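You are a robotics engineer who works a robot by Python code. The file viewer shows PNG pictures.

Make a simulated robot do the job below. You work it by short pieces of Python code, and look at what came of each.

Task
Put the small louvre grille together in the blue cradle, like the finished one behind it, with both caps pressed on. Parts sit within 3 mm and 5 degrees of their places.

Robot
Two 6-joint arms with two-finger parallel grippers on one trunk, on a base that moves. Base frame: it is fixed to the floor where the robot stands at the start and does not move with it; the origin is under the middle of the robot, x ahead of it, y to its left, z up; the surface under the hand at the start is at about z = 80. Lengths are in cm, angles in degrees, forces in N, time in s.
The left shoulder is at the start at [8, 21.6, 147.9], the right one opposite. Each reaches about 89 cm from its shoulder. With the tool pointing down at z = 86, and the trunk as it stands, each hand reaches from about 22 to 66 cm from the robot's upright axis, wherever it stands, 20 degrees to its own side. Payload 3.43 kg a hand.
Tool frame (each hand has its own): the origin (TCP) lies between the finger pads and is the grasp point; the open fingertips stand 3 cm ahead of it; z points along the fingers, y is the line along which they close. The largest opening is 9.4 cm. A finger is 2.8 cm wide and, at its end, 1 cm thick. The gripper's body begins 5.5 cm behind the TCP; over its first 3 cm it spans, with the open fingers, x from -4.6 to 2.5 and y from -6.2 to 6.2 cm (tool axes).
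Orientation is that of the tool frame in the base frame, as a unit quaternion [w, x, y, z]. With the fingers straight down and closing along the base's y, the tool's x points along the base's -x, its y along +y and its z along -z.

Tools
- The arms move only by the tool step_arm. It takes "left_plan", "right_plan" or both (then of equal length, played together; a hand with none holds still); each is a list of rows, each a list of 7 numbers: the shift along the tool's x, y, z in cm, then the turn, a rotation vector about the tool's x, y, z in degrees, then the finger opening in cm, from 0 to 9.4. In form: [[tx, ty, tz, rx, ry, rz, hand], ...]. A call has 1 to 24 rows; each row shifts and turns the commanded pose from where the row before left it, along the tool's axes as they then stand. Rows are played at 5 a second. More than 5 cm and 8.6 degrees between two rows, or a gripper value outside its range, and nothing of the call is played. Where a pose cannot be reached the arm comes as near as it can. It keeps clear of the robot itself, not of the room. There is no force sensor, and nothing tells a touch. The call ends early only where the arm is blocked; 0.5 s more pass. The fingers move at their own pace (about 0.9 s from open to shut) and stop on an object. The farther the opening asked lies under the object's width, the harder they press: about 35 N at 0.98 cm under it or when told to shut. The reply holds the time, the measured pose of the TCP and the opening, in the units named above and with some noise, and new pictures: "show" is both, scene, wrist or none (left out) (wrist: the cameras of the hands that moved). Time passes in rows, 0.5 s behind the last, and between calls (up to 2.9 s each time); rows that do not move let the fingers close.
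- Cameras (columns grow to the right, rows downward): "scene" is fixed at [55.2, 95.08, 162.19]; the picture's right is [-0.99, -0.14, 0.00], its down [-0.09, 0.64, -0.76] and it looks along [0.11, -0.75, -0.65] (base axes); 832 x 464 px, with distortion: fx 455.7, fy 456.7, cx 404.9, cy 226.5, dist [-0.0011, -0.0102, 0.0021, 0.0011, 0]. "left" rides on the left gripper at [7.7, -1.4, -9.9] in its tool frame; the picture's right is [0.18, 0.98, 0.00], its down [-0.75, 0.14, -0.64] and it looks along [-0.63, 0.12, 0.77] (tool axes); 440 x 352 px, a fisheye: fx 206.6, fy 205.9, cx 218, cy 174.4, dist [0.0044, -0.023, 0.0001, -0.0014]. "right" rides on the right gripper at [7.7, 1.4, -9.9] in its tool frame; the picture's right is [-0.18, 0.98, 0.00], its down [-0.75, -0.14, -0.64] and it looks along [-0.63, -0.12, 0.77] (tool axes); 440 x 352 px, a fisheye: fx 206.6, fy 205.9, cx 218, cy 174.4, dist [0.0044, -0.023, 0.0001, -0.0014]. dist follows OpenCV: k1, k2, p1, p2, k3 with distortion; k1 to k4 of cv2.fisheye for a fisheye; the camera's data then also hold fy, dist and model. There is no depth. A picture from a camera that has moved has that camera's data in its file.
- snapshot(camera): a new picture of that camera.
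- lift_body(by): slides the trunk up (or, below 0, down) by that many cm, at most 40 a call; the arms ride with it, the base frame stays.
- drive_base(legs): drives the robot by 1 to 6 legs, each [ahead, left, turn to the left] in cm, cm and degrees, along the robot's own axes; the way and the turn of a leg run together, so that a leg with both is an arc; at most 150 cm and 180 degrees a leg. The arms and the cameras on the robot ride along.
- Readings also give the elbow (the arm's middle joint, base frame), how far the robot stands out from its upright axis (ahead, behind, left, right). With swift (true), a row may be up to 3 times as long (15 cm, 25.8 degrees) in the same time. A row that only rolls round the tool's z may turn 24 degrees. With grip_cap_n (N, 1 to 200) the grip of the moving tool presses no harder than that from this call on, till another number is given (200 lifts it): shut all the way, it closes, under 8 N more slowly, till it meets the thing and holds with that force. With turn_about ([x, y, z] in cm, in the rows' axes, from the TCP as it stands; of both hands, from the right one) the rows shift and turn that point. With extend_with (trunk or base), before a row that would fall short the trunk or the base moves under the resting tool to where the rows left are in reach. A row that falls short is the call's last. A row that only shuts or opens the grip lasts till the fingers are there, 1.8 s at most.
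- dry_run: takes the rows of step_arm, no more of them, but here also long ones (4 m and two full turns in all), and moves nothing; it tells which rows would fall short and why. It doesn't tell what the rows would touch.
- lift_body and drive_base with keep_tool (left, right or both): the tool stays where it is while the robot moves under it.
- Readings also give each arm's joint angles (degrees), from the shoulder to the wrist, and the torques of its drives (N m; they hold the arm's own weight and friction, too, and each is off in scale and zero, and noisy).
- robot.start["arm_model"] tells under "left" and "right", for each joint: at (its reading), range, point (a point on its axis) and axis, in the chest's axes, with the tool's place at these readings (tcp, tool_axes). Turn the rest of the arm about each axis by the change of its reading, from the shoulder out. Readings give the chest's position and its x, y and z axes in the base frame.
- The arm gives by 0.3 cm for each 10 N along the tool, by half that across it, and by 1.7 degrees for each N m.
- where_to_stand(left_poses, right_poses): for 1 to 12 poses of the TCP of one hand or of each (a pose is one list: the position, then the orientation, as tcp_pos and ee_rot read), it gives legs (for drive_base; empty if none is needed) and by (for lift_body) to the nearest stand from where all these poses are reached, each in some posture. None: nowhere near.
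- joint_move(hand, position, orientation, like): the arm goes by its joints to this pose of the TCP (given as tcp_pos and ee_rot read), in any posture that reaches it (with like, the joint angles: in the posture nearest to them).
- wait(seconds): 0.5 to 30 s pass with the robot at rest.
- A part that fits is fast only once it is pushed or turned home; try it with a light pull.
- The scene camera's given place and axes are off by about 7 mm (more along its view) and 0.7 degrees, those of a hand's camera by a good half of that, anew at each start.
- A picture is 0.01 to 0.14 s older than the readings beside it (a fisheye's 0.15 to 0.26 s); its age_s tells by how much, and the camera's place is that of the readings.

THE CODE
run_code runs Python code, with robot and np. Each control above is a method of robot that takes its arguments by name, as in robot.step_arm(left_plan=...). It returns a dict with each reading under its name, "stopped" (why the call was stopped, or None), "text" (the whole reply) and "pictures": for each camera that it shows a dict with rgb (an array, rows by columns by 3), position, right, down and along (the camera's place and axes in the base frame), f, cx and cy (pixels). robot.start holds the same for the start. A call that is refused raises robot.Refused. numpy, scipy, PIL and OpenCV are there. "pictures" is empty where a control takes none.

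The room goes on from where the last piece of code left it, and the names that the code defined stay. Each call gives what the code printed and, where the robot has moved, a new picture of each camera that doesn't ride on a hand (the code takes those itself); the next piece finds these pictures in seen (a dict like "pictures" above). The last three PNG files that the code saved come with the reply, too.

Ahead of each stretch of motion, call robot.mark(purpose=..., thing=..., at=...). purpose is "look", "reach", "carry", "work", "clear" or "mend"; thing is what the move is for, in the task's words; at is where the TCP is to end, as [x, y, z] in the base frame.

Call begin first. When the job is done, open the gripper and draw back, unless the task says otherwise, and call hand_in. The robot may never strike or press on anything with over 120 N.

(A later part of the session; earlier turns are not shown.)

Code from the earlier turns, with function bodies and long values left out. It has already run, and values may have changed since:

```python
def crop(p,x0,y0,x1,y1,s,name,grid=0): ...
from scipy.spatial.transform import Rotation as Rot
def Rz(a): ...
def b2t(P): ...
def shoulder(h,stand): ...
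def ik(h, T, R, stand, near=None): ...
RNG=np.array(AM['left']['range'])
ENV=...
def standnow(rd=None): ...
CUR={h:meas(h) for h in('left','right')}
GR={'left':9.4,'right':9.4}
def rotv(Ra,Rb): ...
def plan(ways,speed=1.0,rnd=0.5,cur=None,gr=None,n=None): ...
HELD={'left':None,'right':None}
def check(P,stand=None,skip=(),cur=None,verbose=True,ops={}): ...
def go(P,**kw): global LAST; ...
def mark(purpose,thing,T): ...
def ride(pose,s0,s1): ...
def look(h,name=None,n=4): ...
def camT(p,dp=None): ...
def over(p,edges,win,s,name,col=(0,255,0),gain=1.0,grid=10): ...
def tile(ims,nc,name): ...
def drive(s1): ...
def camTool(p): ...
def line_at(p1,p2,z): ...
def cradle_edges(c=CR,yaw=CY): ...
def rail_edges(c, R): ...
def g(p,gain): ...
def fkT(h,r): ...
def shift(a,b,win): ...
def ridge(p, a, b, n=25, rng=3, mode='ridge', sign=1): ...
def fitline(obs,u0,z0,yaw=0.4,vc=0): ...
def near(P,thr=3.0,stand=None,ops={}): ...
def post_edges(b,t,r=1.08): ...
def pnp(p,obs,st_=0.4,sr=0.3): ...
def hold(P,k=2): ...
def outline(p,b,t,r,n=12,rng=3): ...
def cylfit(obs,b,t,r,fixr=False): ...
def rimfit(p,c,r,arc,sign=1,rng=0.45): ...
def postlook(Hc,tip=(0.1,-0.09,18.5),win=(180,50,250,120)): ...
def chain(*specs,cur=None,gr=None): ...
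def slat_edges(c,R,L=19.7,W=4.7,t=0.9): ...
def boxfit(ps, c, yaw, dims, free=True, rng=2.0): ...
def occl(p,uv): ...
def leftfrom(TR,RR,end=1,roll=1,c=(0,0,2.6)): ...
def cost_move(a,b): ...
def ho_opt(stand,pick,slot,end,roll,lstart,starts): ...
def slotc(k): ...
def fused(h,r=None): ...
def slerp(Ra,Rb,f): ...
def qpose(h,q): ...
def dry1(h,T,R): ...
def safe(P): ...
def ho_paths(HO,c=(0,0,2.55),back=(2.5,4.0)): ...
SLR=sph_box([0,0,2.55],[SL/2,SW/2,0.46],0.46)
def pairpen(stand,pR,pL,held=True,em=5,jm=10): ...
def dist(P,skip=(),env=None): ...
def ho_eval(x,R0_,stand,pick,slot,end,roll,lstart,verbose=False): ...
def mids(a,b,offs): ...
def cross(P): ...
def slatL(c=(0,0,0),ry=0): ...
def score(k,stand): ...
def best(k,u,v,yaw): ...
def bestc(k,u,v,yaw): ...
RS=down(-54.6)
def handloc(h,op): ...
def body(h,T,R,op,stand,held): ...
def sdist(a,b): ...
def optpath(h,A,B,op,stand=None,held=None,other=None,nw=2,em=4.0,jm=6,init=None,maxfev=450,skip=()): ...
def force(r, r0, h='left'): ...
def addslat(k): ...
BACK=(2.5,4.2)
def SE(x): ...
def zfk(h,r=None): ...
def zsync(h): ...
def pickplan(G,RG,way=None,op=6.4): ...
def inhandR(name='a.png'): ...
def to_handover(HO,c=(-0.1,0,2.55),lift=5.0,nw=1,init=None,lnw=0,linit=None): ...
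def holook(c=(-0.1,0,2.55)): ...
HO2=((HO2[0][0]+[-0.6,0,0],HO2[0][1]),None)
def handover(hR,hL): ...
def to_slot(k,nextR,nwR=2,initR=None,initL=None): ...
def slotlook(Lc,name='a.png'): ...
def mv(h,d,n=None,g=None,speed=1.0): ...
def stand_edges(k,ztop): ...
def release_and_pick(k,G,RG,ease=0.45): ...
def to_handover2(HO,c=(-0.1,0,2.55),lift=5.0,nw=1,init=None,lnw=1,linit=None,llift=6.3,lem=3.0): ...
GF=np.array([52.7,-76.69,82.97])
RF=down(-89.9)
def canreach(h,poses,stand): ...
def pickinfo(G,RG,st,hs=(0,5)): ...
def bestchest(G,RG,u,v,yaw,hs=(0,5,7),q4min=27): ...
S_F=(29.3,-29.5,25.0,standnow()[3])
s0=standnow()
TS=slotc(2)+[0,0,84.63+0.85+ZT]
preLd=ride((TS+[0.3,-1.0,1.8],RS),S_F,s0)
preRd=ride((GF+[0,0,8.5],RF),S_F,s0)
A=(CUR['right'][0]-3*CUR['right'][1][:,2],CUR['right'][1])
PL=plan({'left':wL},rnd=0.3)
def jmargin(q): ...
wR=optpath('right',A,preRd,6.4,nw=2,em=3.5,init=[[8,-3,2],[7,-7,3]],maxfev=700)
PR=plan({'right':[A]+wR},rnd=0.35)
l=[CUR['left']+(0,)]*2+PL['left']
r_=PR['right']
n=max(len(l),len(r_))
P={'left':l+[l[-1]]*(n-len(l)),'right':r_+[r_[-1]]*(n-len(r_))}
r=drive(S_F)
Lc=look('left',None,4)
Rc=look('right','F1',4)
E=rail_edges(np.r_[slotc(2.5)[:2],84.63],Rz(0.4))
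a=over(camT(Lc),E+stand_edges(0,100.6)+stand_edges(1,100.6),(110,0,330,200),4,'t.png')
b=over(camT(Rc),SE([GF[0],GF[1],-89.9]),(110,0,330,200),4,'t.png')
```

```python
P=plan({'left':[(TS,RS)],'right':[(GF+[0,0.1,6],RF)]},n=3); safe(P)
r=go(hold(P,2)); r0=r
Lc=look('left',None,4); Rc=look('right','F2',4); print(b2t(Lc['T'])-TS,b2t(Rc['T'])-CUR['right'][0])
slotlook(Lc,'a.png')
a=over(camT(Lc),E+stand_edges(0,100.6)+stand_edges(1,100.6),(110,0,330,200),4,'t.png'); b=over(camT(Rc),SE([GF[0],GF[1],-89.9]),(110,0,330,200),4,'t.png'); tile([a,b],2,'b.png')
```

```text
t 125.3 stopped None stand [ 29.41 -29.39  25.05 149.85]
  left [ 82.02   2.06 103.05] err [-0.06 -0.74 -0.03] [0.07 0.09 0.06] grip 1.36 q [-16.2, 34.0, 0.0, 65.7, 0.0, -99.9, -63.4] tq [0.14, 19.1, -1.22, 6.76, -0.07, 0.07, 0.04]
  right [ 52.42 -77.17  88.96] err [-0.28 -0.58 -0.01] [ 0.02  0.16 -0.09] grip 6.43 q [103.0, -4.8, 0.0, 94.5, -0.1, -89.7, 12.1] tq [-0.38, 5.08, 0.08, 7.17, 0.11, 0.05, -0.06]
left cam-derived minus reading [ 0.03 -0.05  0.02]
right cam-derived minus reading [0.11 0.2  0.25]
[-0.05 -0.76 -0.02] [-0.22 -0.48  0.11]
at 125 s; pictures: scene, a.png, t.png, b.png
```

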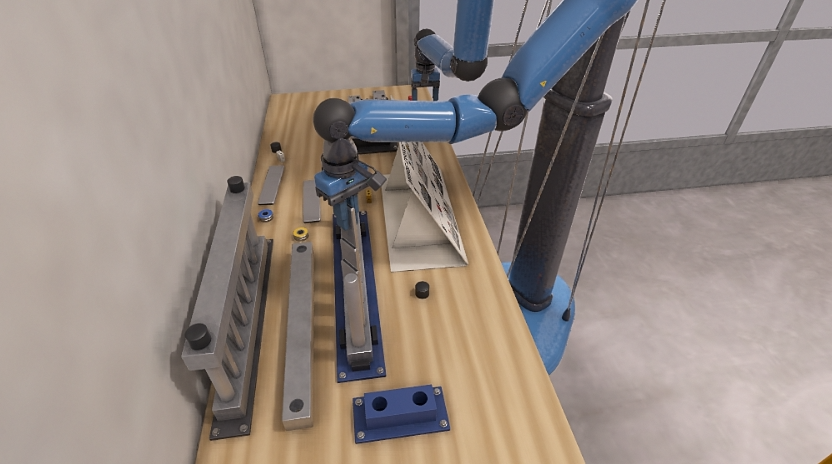

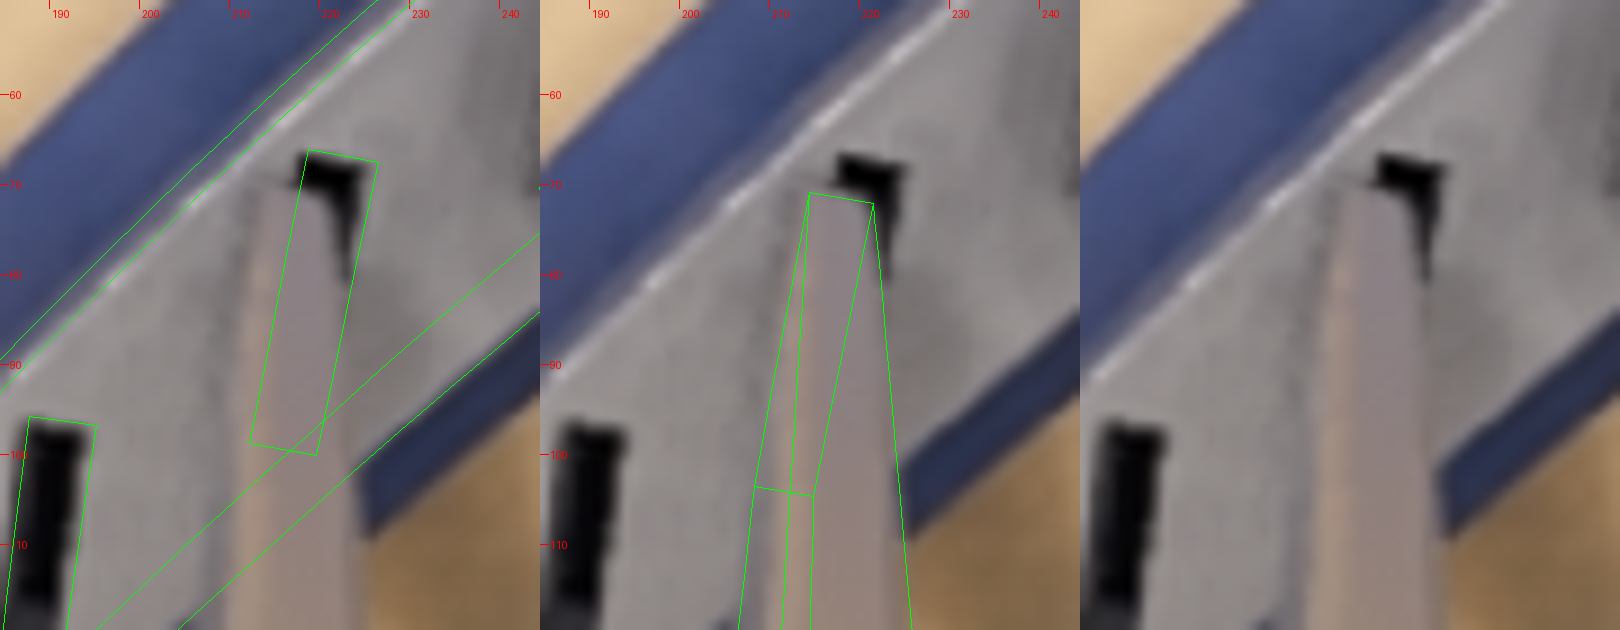

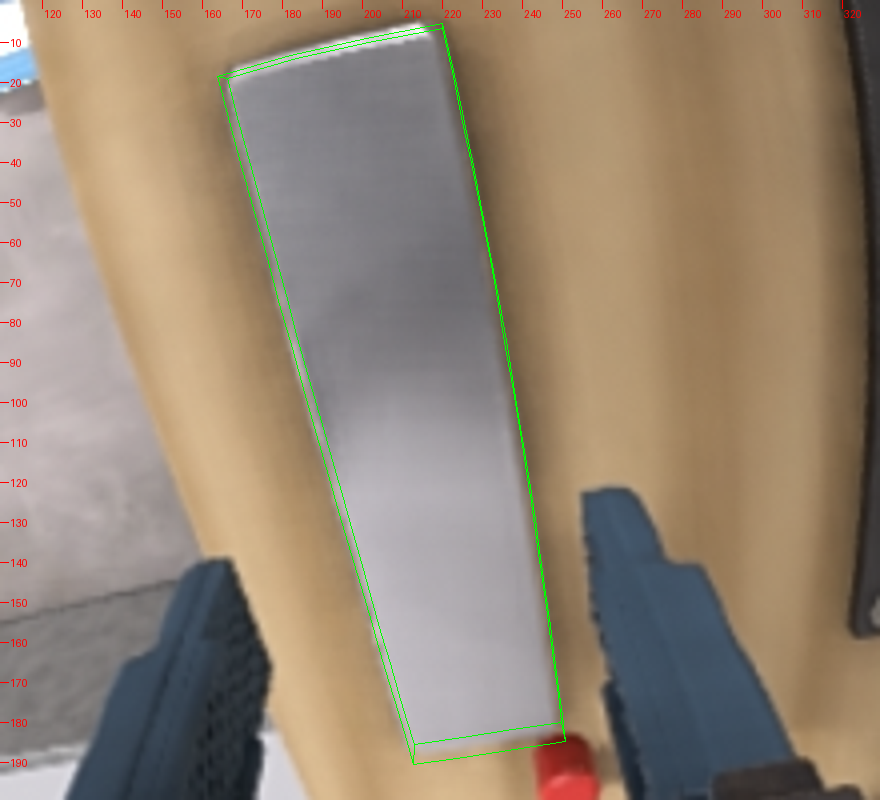

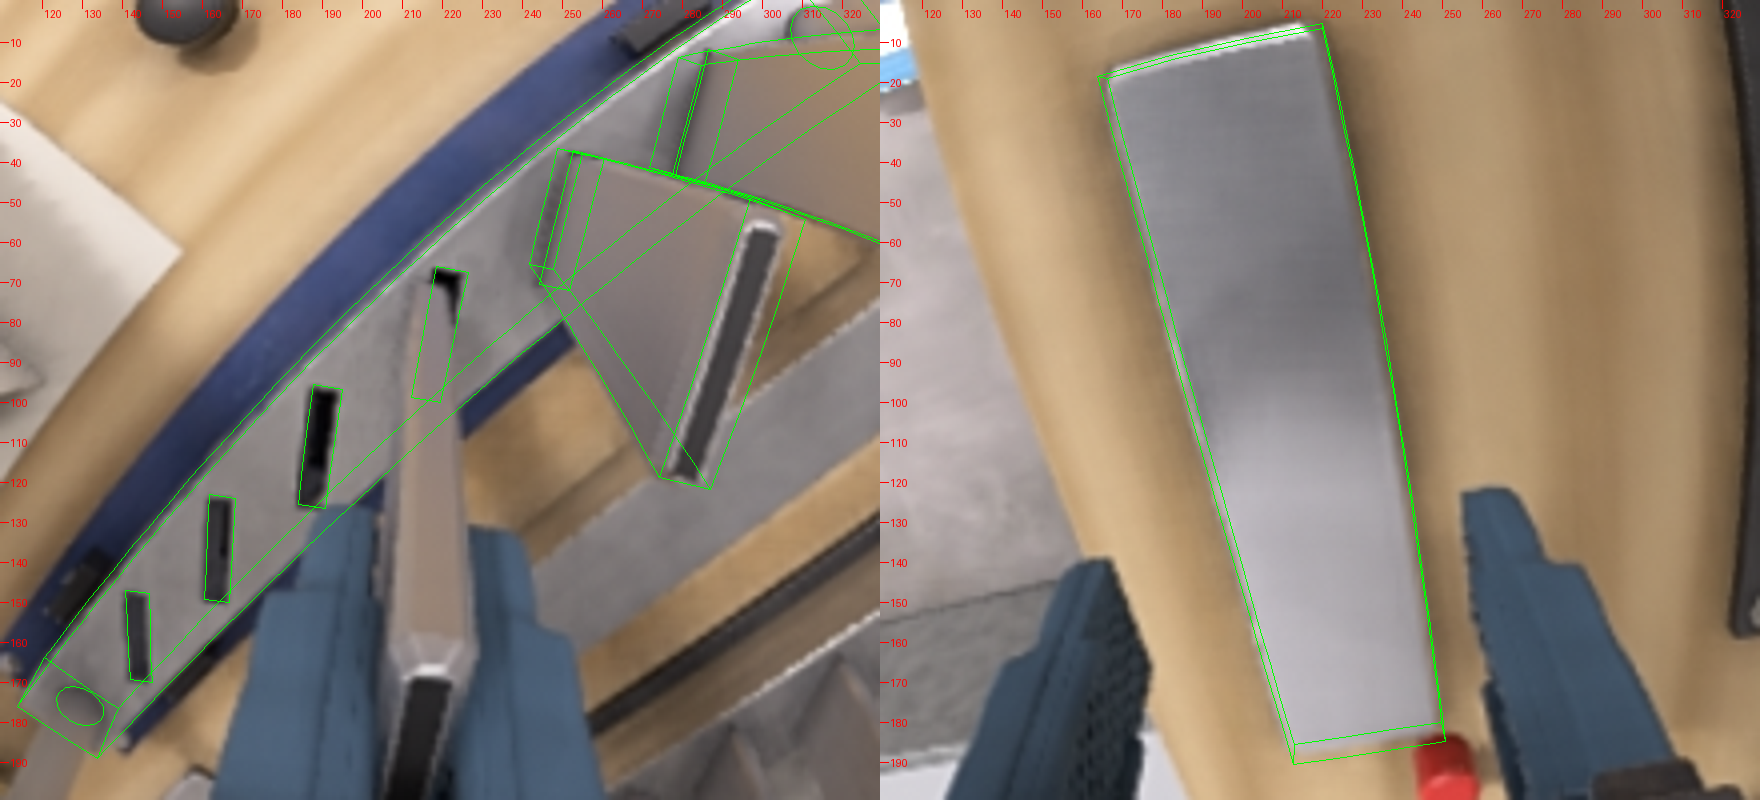

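```python
CUR['left']=(CUR['left'][0]+[-0.03,-0.68,-0.02],CUR['left'][1]); CUR['right']=(CUR['right'][0]+[-0.22,-0.53,0.03],CUR['right'][1])
P=plan({'left':[(TS,RS)],'right':[(GF+[0,0.1,5],RF)]},n=2); safe(P)
r=go(hold(P,2)); r0=r
Lc=look('left',None,4); Rc=look('right','F2',4); print(b2t(Lc['T'])-TS,b2t(Rc['T'])-CUR['right'][0])
over(camT(Rc),SE([GF[0],GF[1],-89.9]),(110,0,330,200),4,'b.png'); slotlook(Lc,'a.png')
```

```text
t 126.2 stopped None stand [ 29.42 -29.42  25.05 149.84]
  left [ 82.05   2.66 103.09] err [-0.03 -0.14  0.01] [0.07 0.09 0.06] grip 1.36 q [-15.5, 34.2, 0.0, 65.6, 0.0, -99.9, -64.1] tq [0.32, 18.57, -1.26, 6.84, 0.02, 0.04, 0.02]
  right [ 52.71 -76.79  87.85] err [ 0.01 -0.2  -0.12] [ 0.02  0.16 -0.09] grip 6.43 q [102.4, -5.2, 0.0, 93.0, -0.1, -87.7, 12.7] tq [-0.23, 5.55, 0.13, 6.79, 0.12, -0.04, -0.07]
left cam-derived minus reading [ 0.    0.08 -0.04]
right cam-derived minus reading [0.17 0.23 0.21]
[-0.03 -0.1  -0.01] [ 0.1  -0.09 -0.02]
at 126 s; pictures: scene, b.png, t.png, a.png
```

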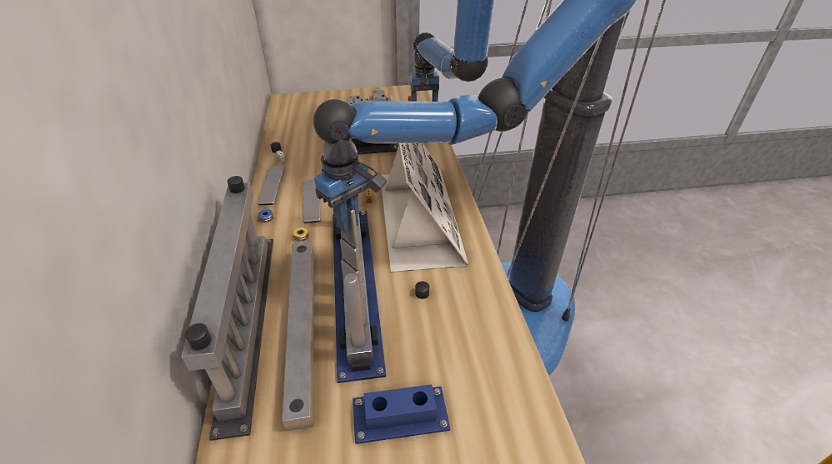

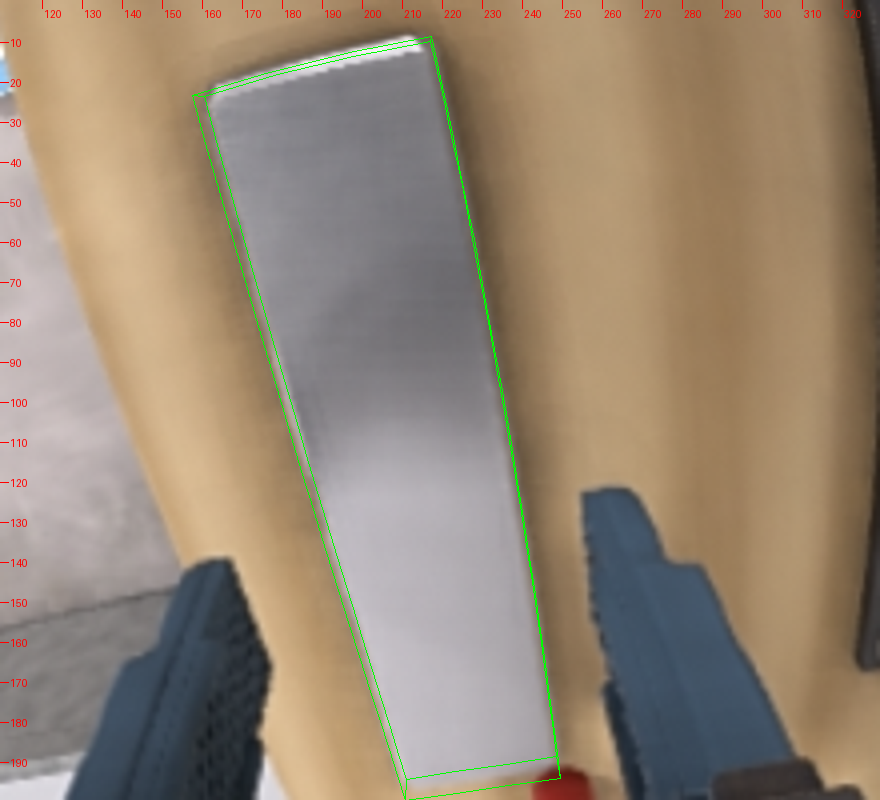

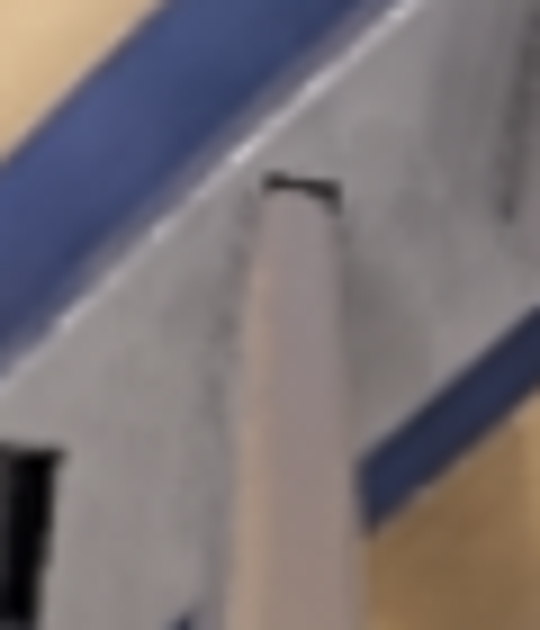

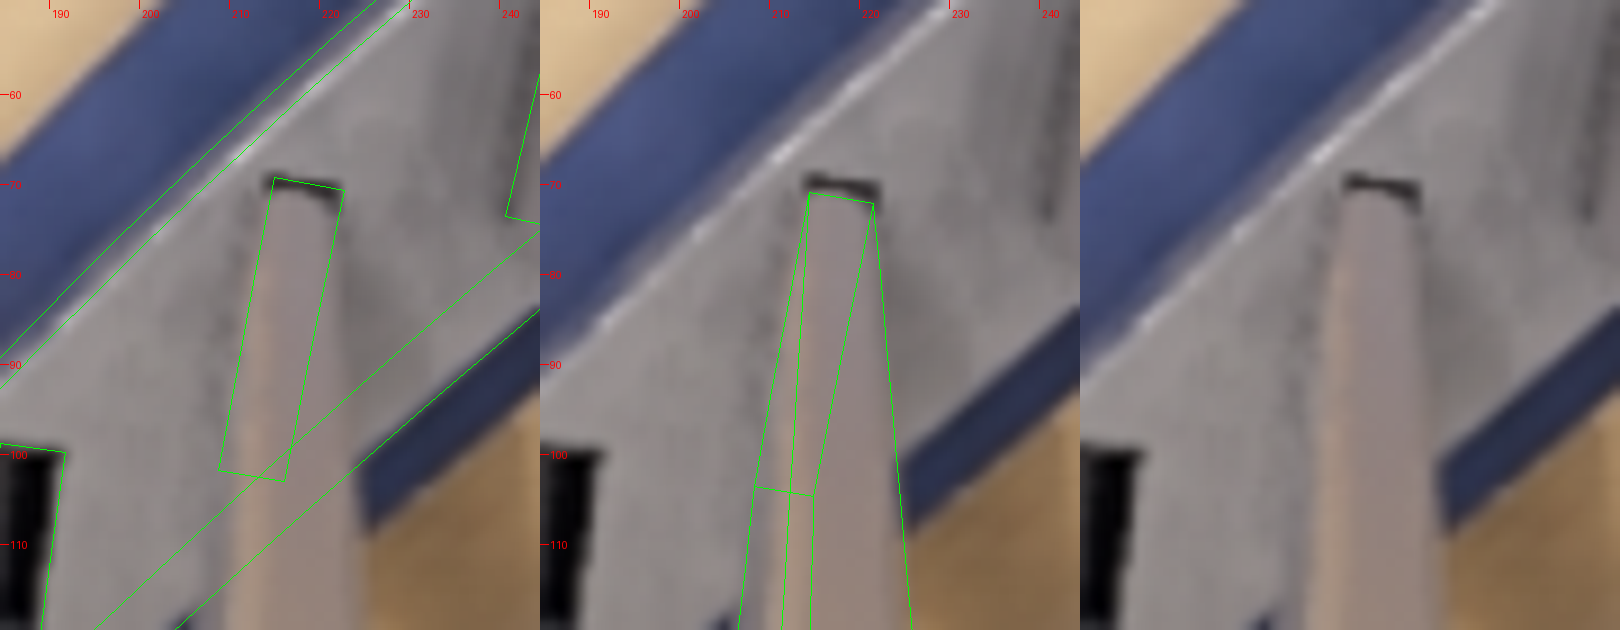

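```python
def insert(dx=0,dy=0,zs=97.9):
    T,R=CUR['left']; d=R@np.array([dx,dy,0]); mark('carry','slat',[T[0],T[1],zs+0.4])
    r=go(safe(mv('left',d+[0,0,-1.7],n=3))); f=force(r,r0); print(f)
    if max(f)<4:
        r=go(safe(mv('left',[0,0,zs-CUR['left'][0][2]],n=4))); print(force(r,r0),'z fk',zfk('left'))
    Lc=look('left',None,3); print(b2t(Lc['T'])); crop(Lc,100,0,380,260,3,'b.png'); return r
r=insert(-0.08,0.02)
```

```text
t 127.1 stopped None stand [ 29.42 -29.38  25.05 149.84]
  left [ 82.02   2.68 101.49] err [-0.13 -0.07  0.11] [ 0.09 -0.07  0.06] grip 1.36 q [-15.6, 34.1, 0.0, 62.7, -0.1, -96.9, -64.0] tq [0.91, 19.45, -0.89, 6.44, 0.12, -0.05, 0.09]
(np.float64(1.3), np.float64(-1.6))
t 128.3 stopped None stand [ 29.13 -29.47  25.05 149.86]
  left [82.05  2.54 98.32] err [-0.09 -0.2   0.42] [ 0.03 -0.16  0.06] grip 1.36 q [-15.5, 34.6, 0.0, 56.1, 0.0, -90.6, -64.1] tq [-0.31, 14.44, -1.24, 4.81, 0.0, 0.26, 0.15]
(np.float64(6.3), np.float64(7.5)) z fk 98.22442544287969
left cam-derived minus reading [ 0.03  0.08 -0.07]
[82.07  2.58 98.28]
at 128 s; pictures: scene, b.png
```

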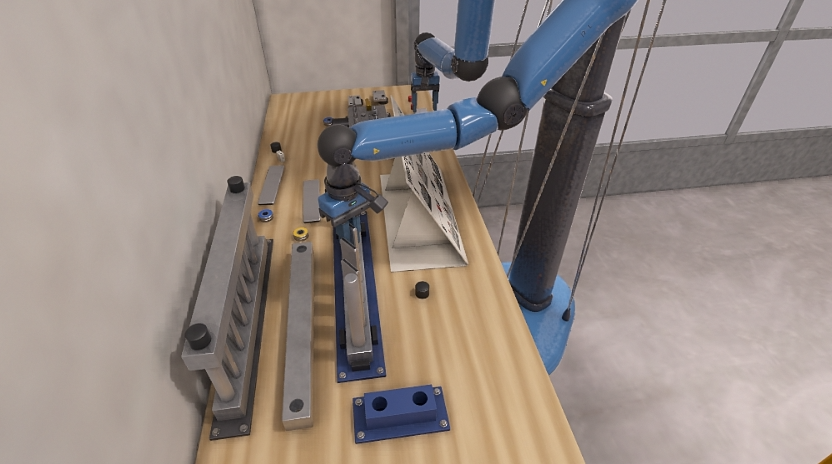

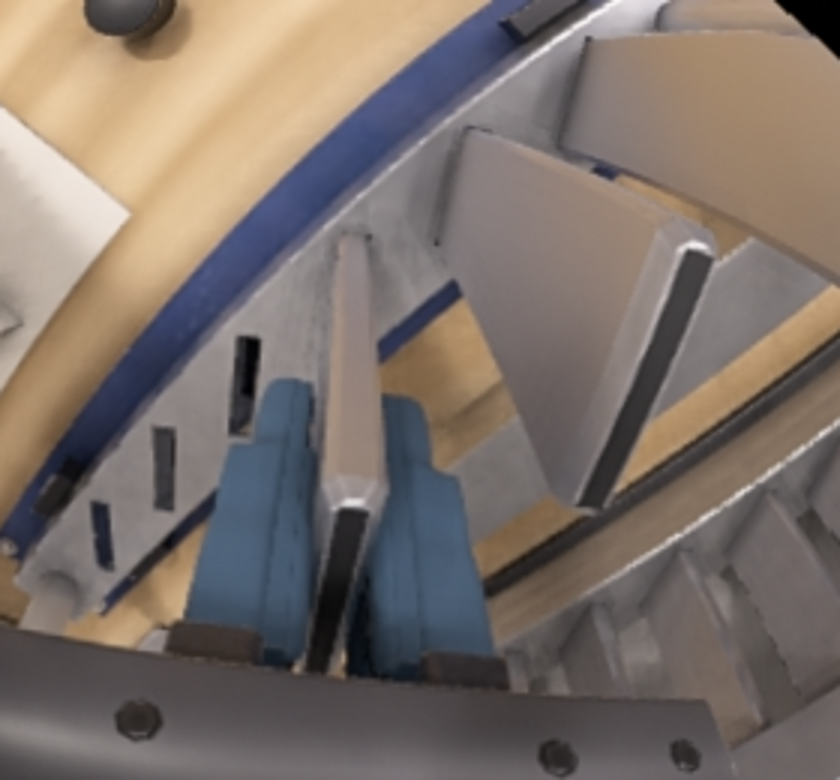

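```python
r=release_and_pick(2,GF+[0,0.05,0],RF,ease=0.38)
Rc=inhandR('a.png'); Lc=look('left',None,2); crop(Lc,100,0,380,260,3,'b.png')
print(HO2)
hh=ho_eval(np.r_[HO2[0][0],0,0,0],HO2[0][1],standnow(),(GF,RF),(slotc(3)+[0,0,103],RS),1,1,(slotc(2)+[0,0,104],RS),True)
```

```text
right z: read 87.91 fk 87.84 tracked 87.97
right near {('hand', 'table'): (0.07, 4)}
t 130.7 stopped None stand [ 29.31 -29.37  25.04 149.83]
  left [82.03  2.5  98.27] err [-0.12 -0.25 -0.01] [ 0.03 -0.16  0.06] grip 3.17 q [-15.6, 34.2, 0.0, 56.9, -0.1, -91.0, -64.0] tq [0.19, 18.73, -1.12, 6.69, 0.0, 0.17, 0.08]
  right [ 52.64 -76.81  82.99] err [-0.06 -0.17  0.02] [ 0.    0.   -0.09] grip 4.71 q [102.5, -3.4, 0.0, 81.9, 0.0, -78.6, 12.6] tq [-0.51, 5.15, 0.22, 6.41, 0.17, 0.04, -0.07]
right cam-derived minus reading [0.11 0.19 0.19]
left cam-derived minus reading [ 0.03  0.08 -0.08]
((array([ 85.84, -34.92, 102.27]), array([[ 0.03,  0.94,  0.34],
       [ 0.68, -0.27,  0.68],
       [ 0.73,  0.21, -0.65]])), None)
 cost 20.7 pen 9.4 8.8 0.0 TR [ 85.84 -34.92 102.27] zR [ 0.34  0.68 -0.65] xR [0.03 0.68 0.73] TL [ 86.94 -27.94 106.24] xL [-0.94  0.27 -0.21] 
   [('right', [31.0, -3.0, 0.0, 104.0, 46.0, -82.0, 96.0], (3.54, 'sheet')), ('left', [-32.0, 48.0, 0.0, 35.0, 43.0, -82.0, -19.0], (4.57, 'postR')), 5.78] 
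   [('right', [34.0, -3.0, 0.0, 101.0, 47.0, -81.0, 91.0], (3.23, 'sheet')), ('left', [-29.0, 46.0, 0.0, 45.0, 43.0, -90.0, -16.0], (5.02, 'postR')), 6.22]
at 131 s; pictures: scene, a.png, b.png
```

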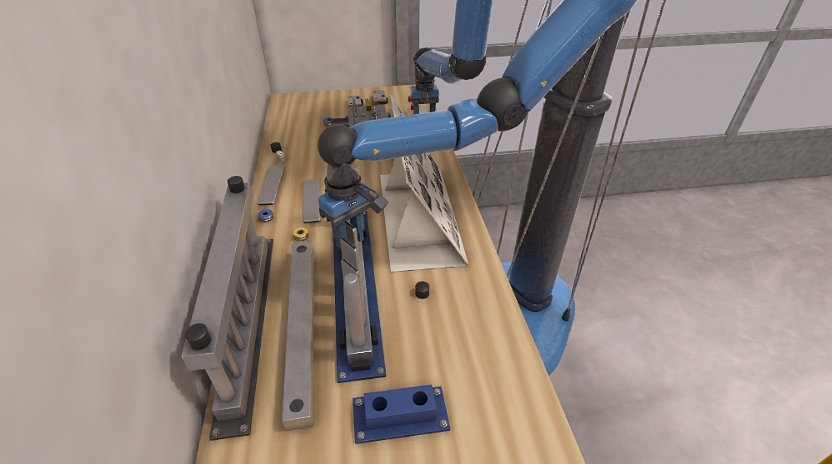

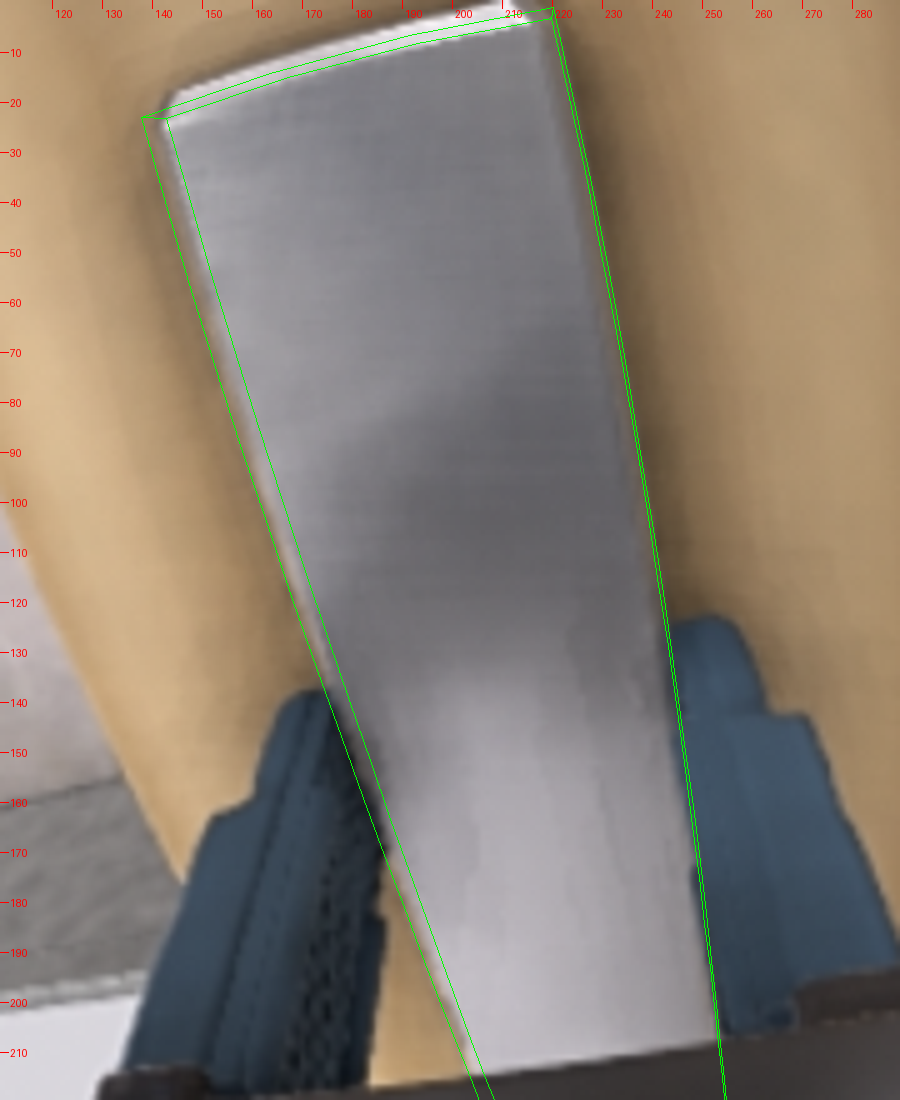

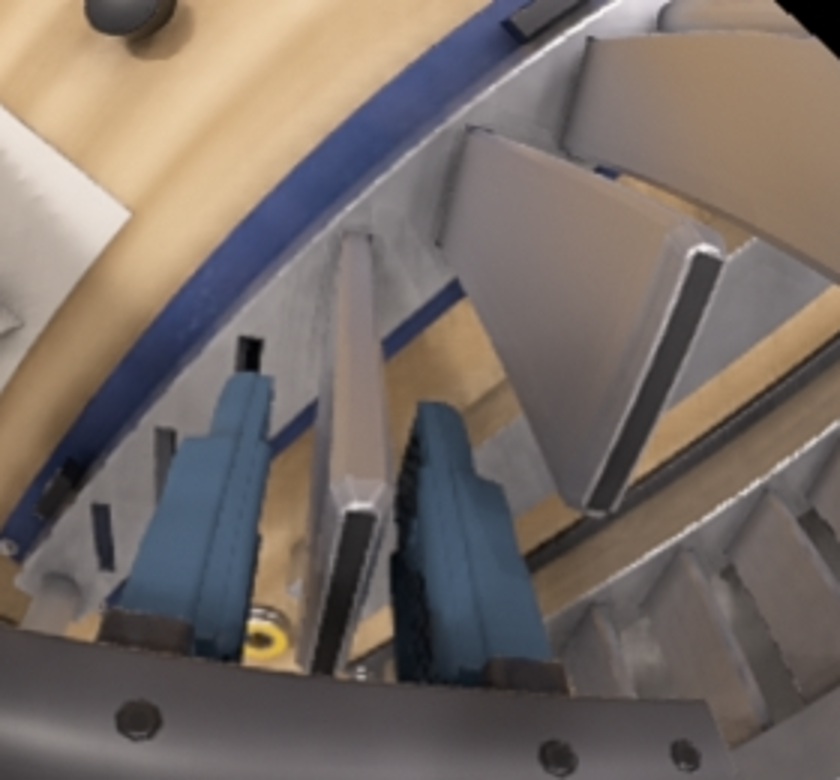

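```python
HELD['right']=SLR; cF=(0.08,0,2.55)
c3,HO3=ho_opt(standnow(),(GF,RF),(slotc(3)+[0,0,103],RS),1,1,(slotc(2)+[0,0,104],RS),[HO2[0]])
print(c3)
P,hR,hL=to_handover2(HO3,c=cF,nw=2,lnw=2,init=[[8,-7,5],[8,-5,3]],lift=7)
print([ik('right',p[0],p[1],standnow())[:2].round().tolist() for p in P['right']])
```

```text
cost 19.3 pen 0.0 0.0 0.0 TR [ 78.74 -41.65  99.41] zR [ 0.09  0.83 -0.54] xR [0.23 0.52 0.83] TL [ 80.75 -35.55 104.38] xL [-0.97  0.2   0.15] 
   [('right', [48.0, -2.0, 0.0, 94.0, 56.0, -105.0, 92.0], (5.4, 'sheet')), ('left', [-43.0, 50.0, 0.0, 33.0, 34.0, -87.0, 6.0], (7.21, 'postR')), 6.99] 
   [('right', [50.0, -2.0, 0.0, 90.0, 55.0, -105.0, 87.0], (6.07, 'sheet')), ('left', [-41.0, 48.0, 0.0, 42.0, 34.0, -95.0, 8.0], (8.4, 'postR')), 5.0]
19.272641438523966
right path cost 20.8 (straight 8.8) [[56.0, -68.0, 90.0], [74.0, -45.0, 94.0]]
left path cost 9.4 (straight 7.7) [[87.0, -5.0, 110.0], [85.0, -22.0, 110.0]]
left joint (9.3, 'j6', 8) arm (8.68, 'sheet', 0) hand (1.03, 'slat1', 0) held (99,) dq 11 q [-40.  48.   0.  42.  34. -95.   8.]
right joint (2.6, 'j6', 8) arm (6.99, 'sheet', 14) hand (1.12, 'table', 0) held (0.46, 'red', 0) dq 9 q [  50.   -2.    0.   90.   55. -105.   87.]
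rows 15 between arms 9.1
right near {('hand', 'table'): (1.12, 0), ('held', 'table'): (1.11, 0), ('held', 'red'): (0.46, 0), ('held', 'wtop'): (0.7, 9), ('held', 'wpins'): (2.76, 9)}
left near {('hand', 'slat1'): (1.03, 0), ('hand', 'slat2'): (1.08, 0)}
held part to other hand [70.4, 68.7, 66.2, 63.2, 60.4, 57.6, 52.6, 43.7, 34.9, 26.3, 17.7, 10.3, 5.7, 3.2, 2.5]
left way 14 [[82.1, 2.7, 99.4], [82.1, 2.7, 101.9], [82.1, 2.7, 104.6], [82.6, 2.1, 105.1], [83.9, 0.0, 106.5], [86.0, -3.2, 108.7]]
[[102.0, -4.0], [102.0, -5.0], [102.0, -6.0], [101.0, -6.0], [100.0, -6.0], [98.0, -7.0], [92.0, -8.0], [85.0, -9.0], [77.0, -10.0], [70.0, -9.0], [62.0, -8.0], [56.0, -6.0], [53.0, -3.0], [51.0, -2.0], [50.0, -2.0]]
at 131 s; pictures: scene
```

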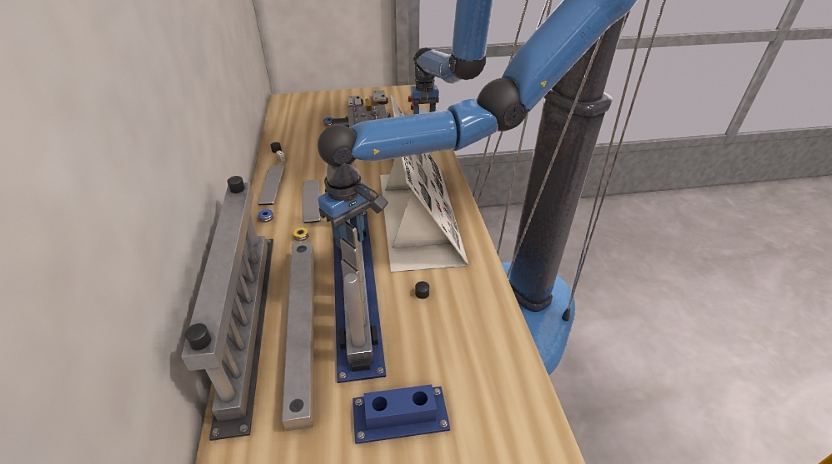

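```python
print(ENV['wtop'],ENV['wpins'],ENV['wbase'])
def optpath2(h,A,B,op,inits,stand=None,held=None,other=None,em=4.0,jm=6,iters=2500,skip=(),seed=0):
    # same cost as optpath, but searched by CMA-like random steps from several starts
    stand=stand or standnow(); nw=len(inits[0]); fr=np.arange(1,nw+1)/(nw+1); ns=4*(nw+1); rs=np.random.RandomState(seed)
    def way(x):
        x=x.reshape(nw,6); return [(A[0]+(B[0]-A[0])*f+d[:3],Rot.from_rotvec(np.radians(d[3:]*1.8)).as_matrix()@slerp(A[1],B[1],f)) for f,d in zip(fr,x)]
    def marg(p):
        q,a,b=body(h,*p,op,stand,held); return jmargin(q),min(dist(a,skip)[0],dist(b,skip)[0])
    (ja,ea),(jb,eb)=marg(A),marg(B)
    def cost(x):
        W=[A]+way(x)+[B]; cs=[cost_move(a,b) for a,b in zip(W[:-1],W[1:])]
        c=sum(cs)+0.1*sum(np.linalg.norm(a[0]-b[0])/4.7+np.linalg.norm(rotv(a[1],b[1]))/8.2 for a,b in zip(W[:-1],W[1:]))+0.5*np.std(cs); q0=None
        for i in range(1,ns):
            k,f=divmod(i,4); f/=4; T=W[k][0]+(W[k+1][0]-W[k][0])*f; R=slerp(W[k][1],W[k+1][1],f)
            q,a,b=body(h,T,R,op,stand,held)
            if q is None: c+=30+np.linalg.norm(T-20.5*R[:,2]-shoulder(h,stand))-60; continue
            lim=lambda m,ma,mb,sl: min(m,ma+sl*i,mb+sl*(ns-i))
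            c+=0.5*max(0,lim(jm,ja,jb,1.5)-jmargin(q))+0.3*max(0,14-abs(q[5]))+2*max(0,lim(em,ea,eb,1.0)-dist(np.vstack([a,b]),skip)[0])
            if q0 is not None: c+=0.1*max(0,np.abs(q-q0).max()-22)
            q0=q
            if other is not None: c+=1.0*max(0,other[1]-sdist(np.vstack([a,b]),other[0](i/ns)))
        return c
    X=[np.array([np.r_[o,0,0,0][:6] for o in ini],float).ravel() for ini in inits]; x=min(X,key=cost); c=cost(x); sg=2.5; n=6*nw; Ac=np.eye(n); ps=0.2; pc=np.zeros(n)
    for it in range(iters):
        z=Ac@rs.randn(n); y=x+sg*z; cy=cost(y); ok=cy<c; ps=0.92*ps+0.08*ok; sg*=np.exp((ps-0.18)/(1+n/2)/0.82)
        if ok:
            x,c=y,cy; cc=2/(n+2); pc=(1-cc)*pc+np.sqrt(cc*(2-cc))*z; cv=2/(n*n+6); Ac=np.linalg.cholesky((1-cv)*Ac@Ac.T+cv*np.outer(pc,pc))
        if sg<0.03: break
    print(h,'path cost %.1f (straight %.1f) it %d'%(c,cost_move(A,B),it),[w[0].round(0).tolist() for w in way(x)]); return way(x)+[B]
import time; t0=time.time()
preR,preL,hR,hL=ho_paths(HO3,c=cF,back=BACK)
A=(CUR['right'][0]+[0,0,6],CUR['right'][1]); B=(preR[0]-2.0*preR[1][:,0],preR[1])
w=optpath2('right',A,B,4.7,[[[8,-7,5],[8,-5,3]],[[5,-5,8],[10,-8,6]],[[3,-3,6],[6,-5,8]]],held=SLR,em=3.5,iters=900); print(time.time()-t0)
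```

```text
(array([ 73.45, -71.5 ,  82.65]), array([ 6.85, 11.5 ,  2.65]), array([[1., 0., 0.],
       [0., 1., 0.],
       [0., 0., 1.]])) (array([ 73.6 , -72.25,  85.25]), array([ 5.1 , 10.75,  5.25]), array([[1., 0., 0.],
       [0., 1., 0.],
       [0., 0., 1.]])) (array([ 73.05, -71.75,  80.35]), array([ 8.45, 14.25,  0.35]), array([[1., 0., 0.],
       [0., 1., 0.],
       [0., 0., 1.]]))
right path cost 14.1 (straight 8.9) it 475 [[67.0, -70.0, 99.0], [77.0, -54.0, 101.0]]
13.1240713596344
at 131 s; pictures: none, as the robot has not moved
```

```python
def build_ho(A,w,preR,preL,llift=6.3,lnw=2,lem=3.0,wl=None):
    T,R=CUR['left']; AL=(T+[0,0,llift],R)
    wl=wl or optpath('left',AL,preL,3.2,nw=lnw,em=lem)
    PL=[(T+[0,0,llift*f],R,3.2) for f in (0.17,0.58,1.0)]+plan({'left':wl},rnd=0.35,cur={'left':AL})['left']; m=len(PL)
    PR=plan({'right':[A]+w+[preR]},rnd=0.35); n=len(PR['right'])
    if m>n: PR=plan({'right':[A]+w+[preR]},rnd=0.35,n=m); n=m
    P={'right':PR['right'],'left':PL+[PL[-1]]*(n-m)}
    c_=check(P); near(P,3.5); cr=cross(P)
    print([ik('right',p[0],p[1],standnow())[[0,1,5]].round().tolist() for p in P['right']])
    assert cr>1.0 and c_['left'][0][0]>0.5 and c_['right'][0][0]>0.5 and c_['between']>3
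    return safe(P)
P=build_ho(A,w,preR,preL); print([p[0].round(0).tolist() for p in P['right']])
```

```text
left path cost 9.4 (straight 7.7) [[87.0, -5.0, 110.0], [85.0, -22.0, 110.0]]
left joint (9.3, 'j6', 8) arm (8.68, 'sheet', 0) hand (1.03, 'slat1', 0) held (99,) dq 11 q [-40.  48.   0.  42.  34. -95.   8.]
right joint (4.7, 'j1', 0) arm (6.99, 'sheet', 15) hand (1.19, 'table', 0) held (0.46, 'red', 0) dq 9 q [  50.   -2.    0.   90.   55. -105.   87.]
rows 16 between arms 9.1
right near {('hand', 'table'): (1.19, 0), ('held', 'table'): (1.18, 0), ('held', 'red'): (0.46, 0), ('held', 'wpins'): (3.14, 10)}
left near {('hand', 'slat1'): (1.03, 0), ('hand', 'slat2'): (1.08, 0), ('hand', 'postR'): (3.39, 9)}
held part to other hand [70.4, 68.6, 66.0, 63.3, 60.6, 57.5, 50.2, 40.9, 31.7, 22.6, 14.9, 8.9, 5.1, 4.0, 3.1, 2.5]
[[102.0, -4.0, -81.0], [102.0, -5.0, -87.0], [99.0, -6.0, -93.0], [94.0, -7.0, -98.0], [89.0, -6.0, -102.0], [85.0, -6.0, -105.0], [79.0, -6.0, -107.0], [72.0, -6.0, -109.0], [66.0, -6.0, -109.0], [59.0, -6.0, -108.0], [56.0, -5.0, -108.0], [55.0, -4.0, -107.0], [54.0, -3.0, -107.0], [53.0, -2.0, -105.0], [51.0, -2.0, -105.0], [50.0, -2.0, -105.0]]
[[53.0, -77.0, 84.0], [53.0, -77.0, 87.0], [55.0, -75.0, 91.0], [59.0, -74.0, 93.0], [62.0, -72.0, 96.0], [66.0, -70.0, 98.0], [69.0, -67.0, 99.0], [71.0, -63.0, 100.0], [74.0, -59.0, 100.0], [76.0, -55.0, 101.0], [77.0, -52.0, 100.0], [77.0, -50.0, 99.0], [77.0, -48.0, 98.0], [78.0, -45.0, 96.0], [78.0, -44.0, 97.0], [78.0, -43.0, 97.0]]
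at 131 s; pictures: scene
```

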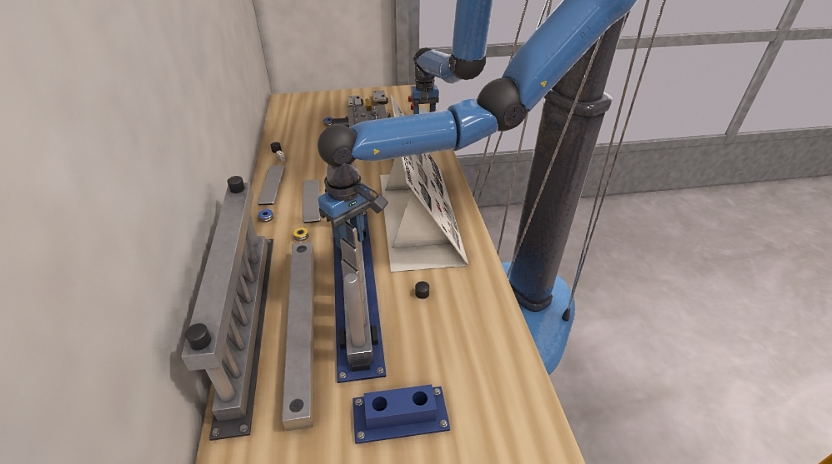

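```python
P=build_ho(A,w[:2]+[(preR[0]-0.6*preR[1][:,0],preR[1])],preR,preL)
mark('carry','slat',P['right'][-1][0]); r=go(hold(P,2)); Lc,Rc=holook(cF)
```

```text
left path cost 9.4 (straight 7.7) [[87.0, -5.0, 110.0], [85.0, -22.0, 110.0]]
left joint (9.3, 'j6', 8) arm (8.68, 'sheet', 0) hand (1.03, 'slat1', 0) held (99,) dq 11 q [-40.  48.   0.  42.  34. -95.   8.]
right joint (4.7, 'j1', 0) arm (6.99, 'sheet', 15) hand (1.05, 'table', 0) held (0.46, 'red', 0) dq 9 q [  50.   -2.    0.   90.   55. -105.   87.]
rows 16 between arms 9.1
right near {('hand', 'table'): (1.05, 0), ('held', 'table'): (1.04, 0), ('held', 'red'): (0.46, 0), ('held', 'wpins'): (3.33, 10)}
left near {('hand', 'slat1'): (1.03, 0), ('hand', 'slat2'): (1.08, 0), ('hand', 'postR'): (3.39, 9)}
held part to other hand [70.4, 68.9, 66.4, 63.7, 61.0, 58.0, 50.9, 41.6, 32.3, 23.2, 15.1, 8.7, 4.5, 3.0, 2.6, 2.5]
[[102.0, -4.0, -80.0], [102.0, -5.0, -86.0], [100.0, -6.0, -92.0], [95.0, -7.0, -98.0], [90.0, -6.0, -102.0], [85.0, -6.0, -105.0], [80.0, -6.0, -107.0], [73.0, -6.0, -109.0], [67.0, -6.0, -109.0], [60.0, -6.0, -108.0], [56.0, -5.0, -108.0], [55.0, -4.0, -108.0], [54.0, -4.0, -107.0], [52.0, -3.0, -106.0], [51.0, -2.0, -105.0], [50.0, -2.0, -105.0]]
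t 134.4 stopped None stand [ 29.34 -29.4   25.05 149.83]
  right [ 78.28 -43.1   97.37] err [ 0.12 -0.16  0.02] [ 0.1  -0.06 -0.34] grip 4.71 q [50.7, -2.0, 0.0, 89.7, 55.0, -104.9, 87.3] tq [-0.47, 5.58, 0.16, 6.96, 1.19, -0.17, -0.04]
  left [ 81.66 -33.36 108.12] err [-0.08 -0.01  0.21] [-0.16  0.15 -0.05] grip 3.17 q [-40.5, 48.0, 0.0, 42.6, 34.2, -95.5, 8.2] tq [0.01, 21.51, -1.11, 6.37, 0.67, 0.08, 0.11]
left cam-derived minus reading [ 0.   -0.15 -0.02]
right cam-derived minus reading [ 0.16 -0.04  0.11]
slat end in left axes [-0.34 -0.01  4.58] axis [-0.06  0.37 57.3 ]
at 134 s; pictures: scene, t.png, a.png
```

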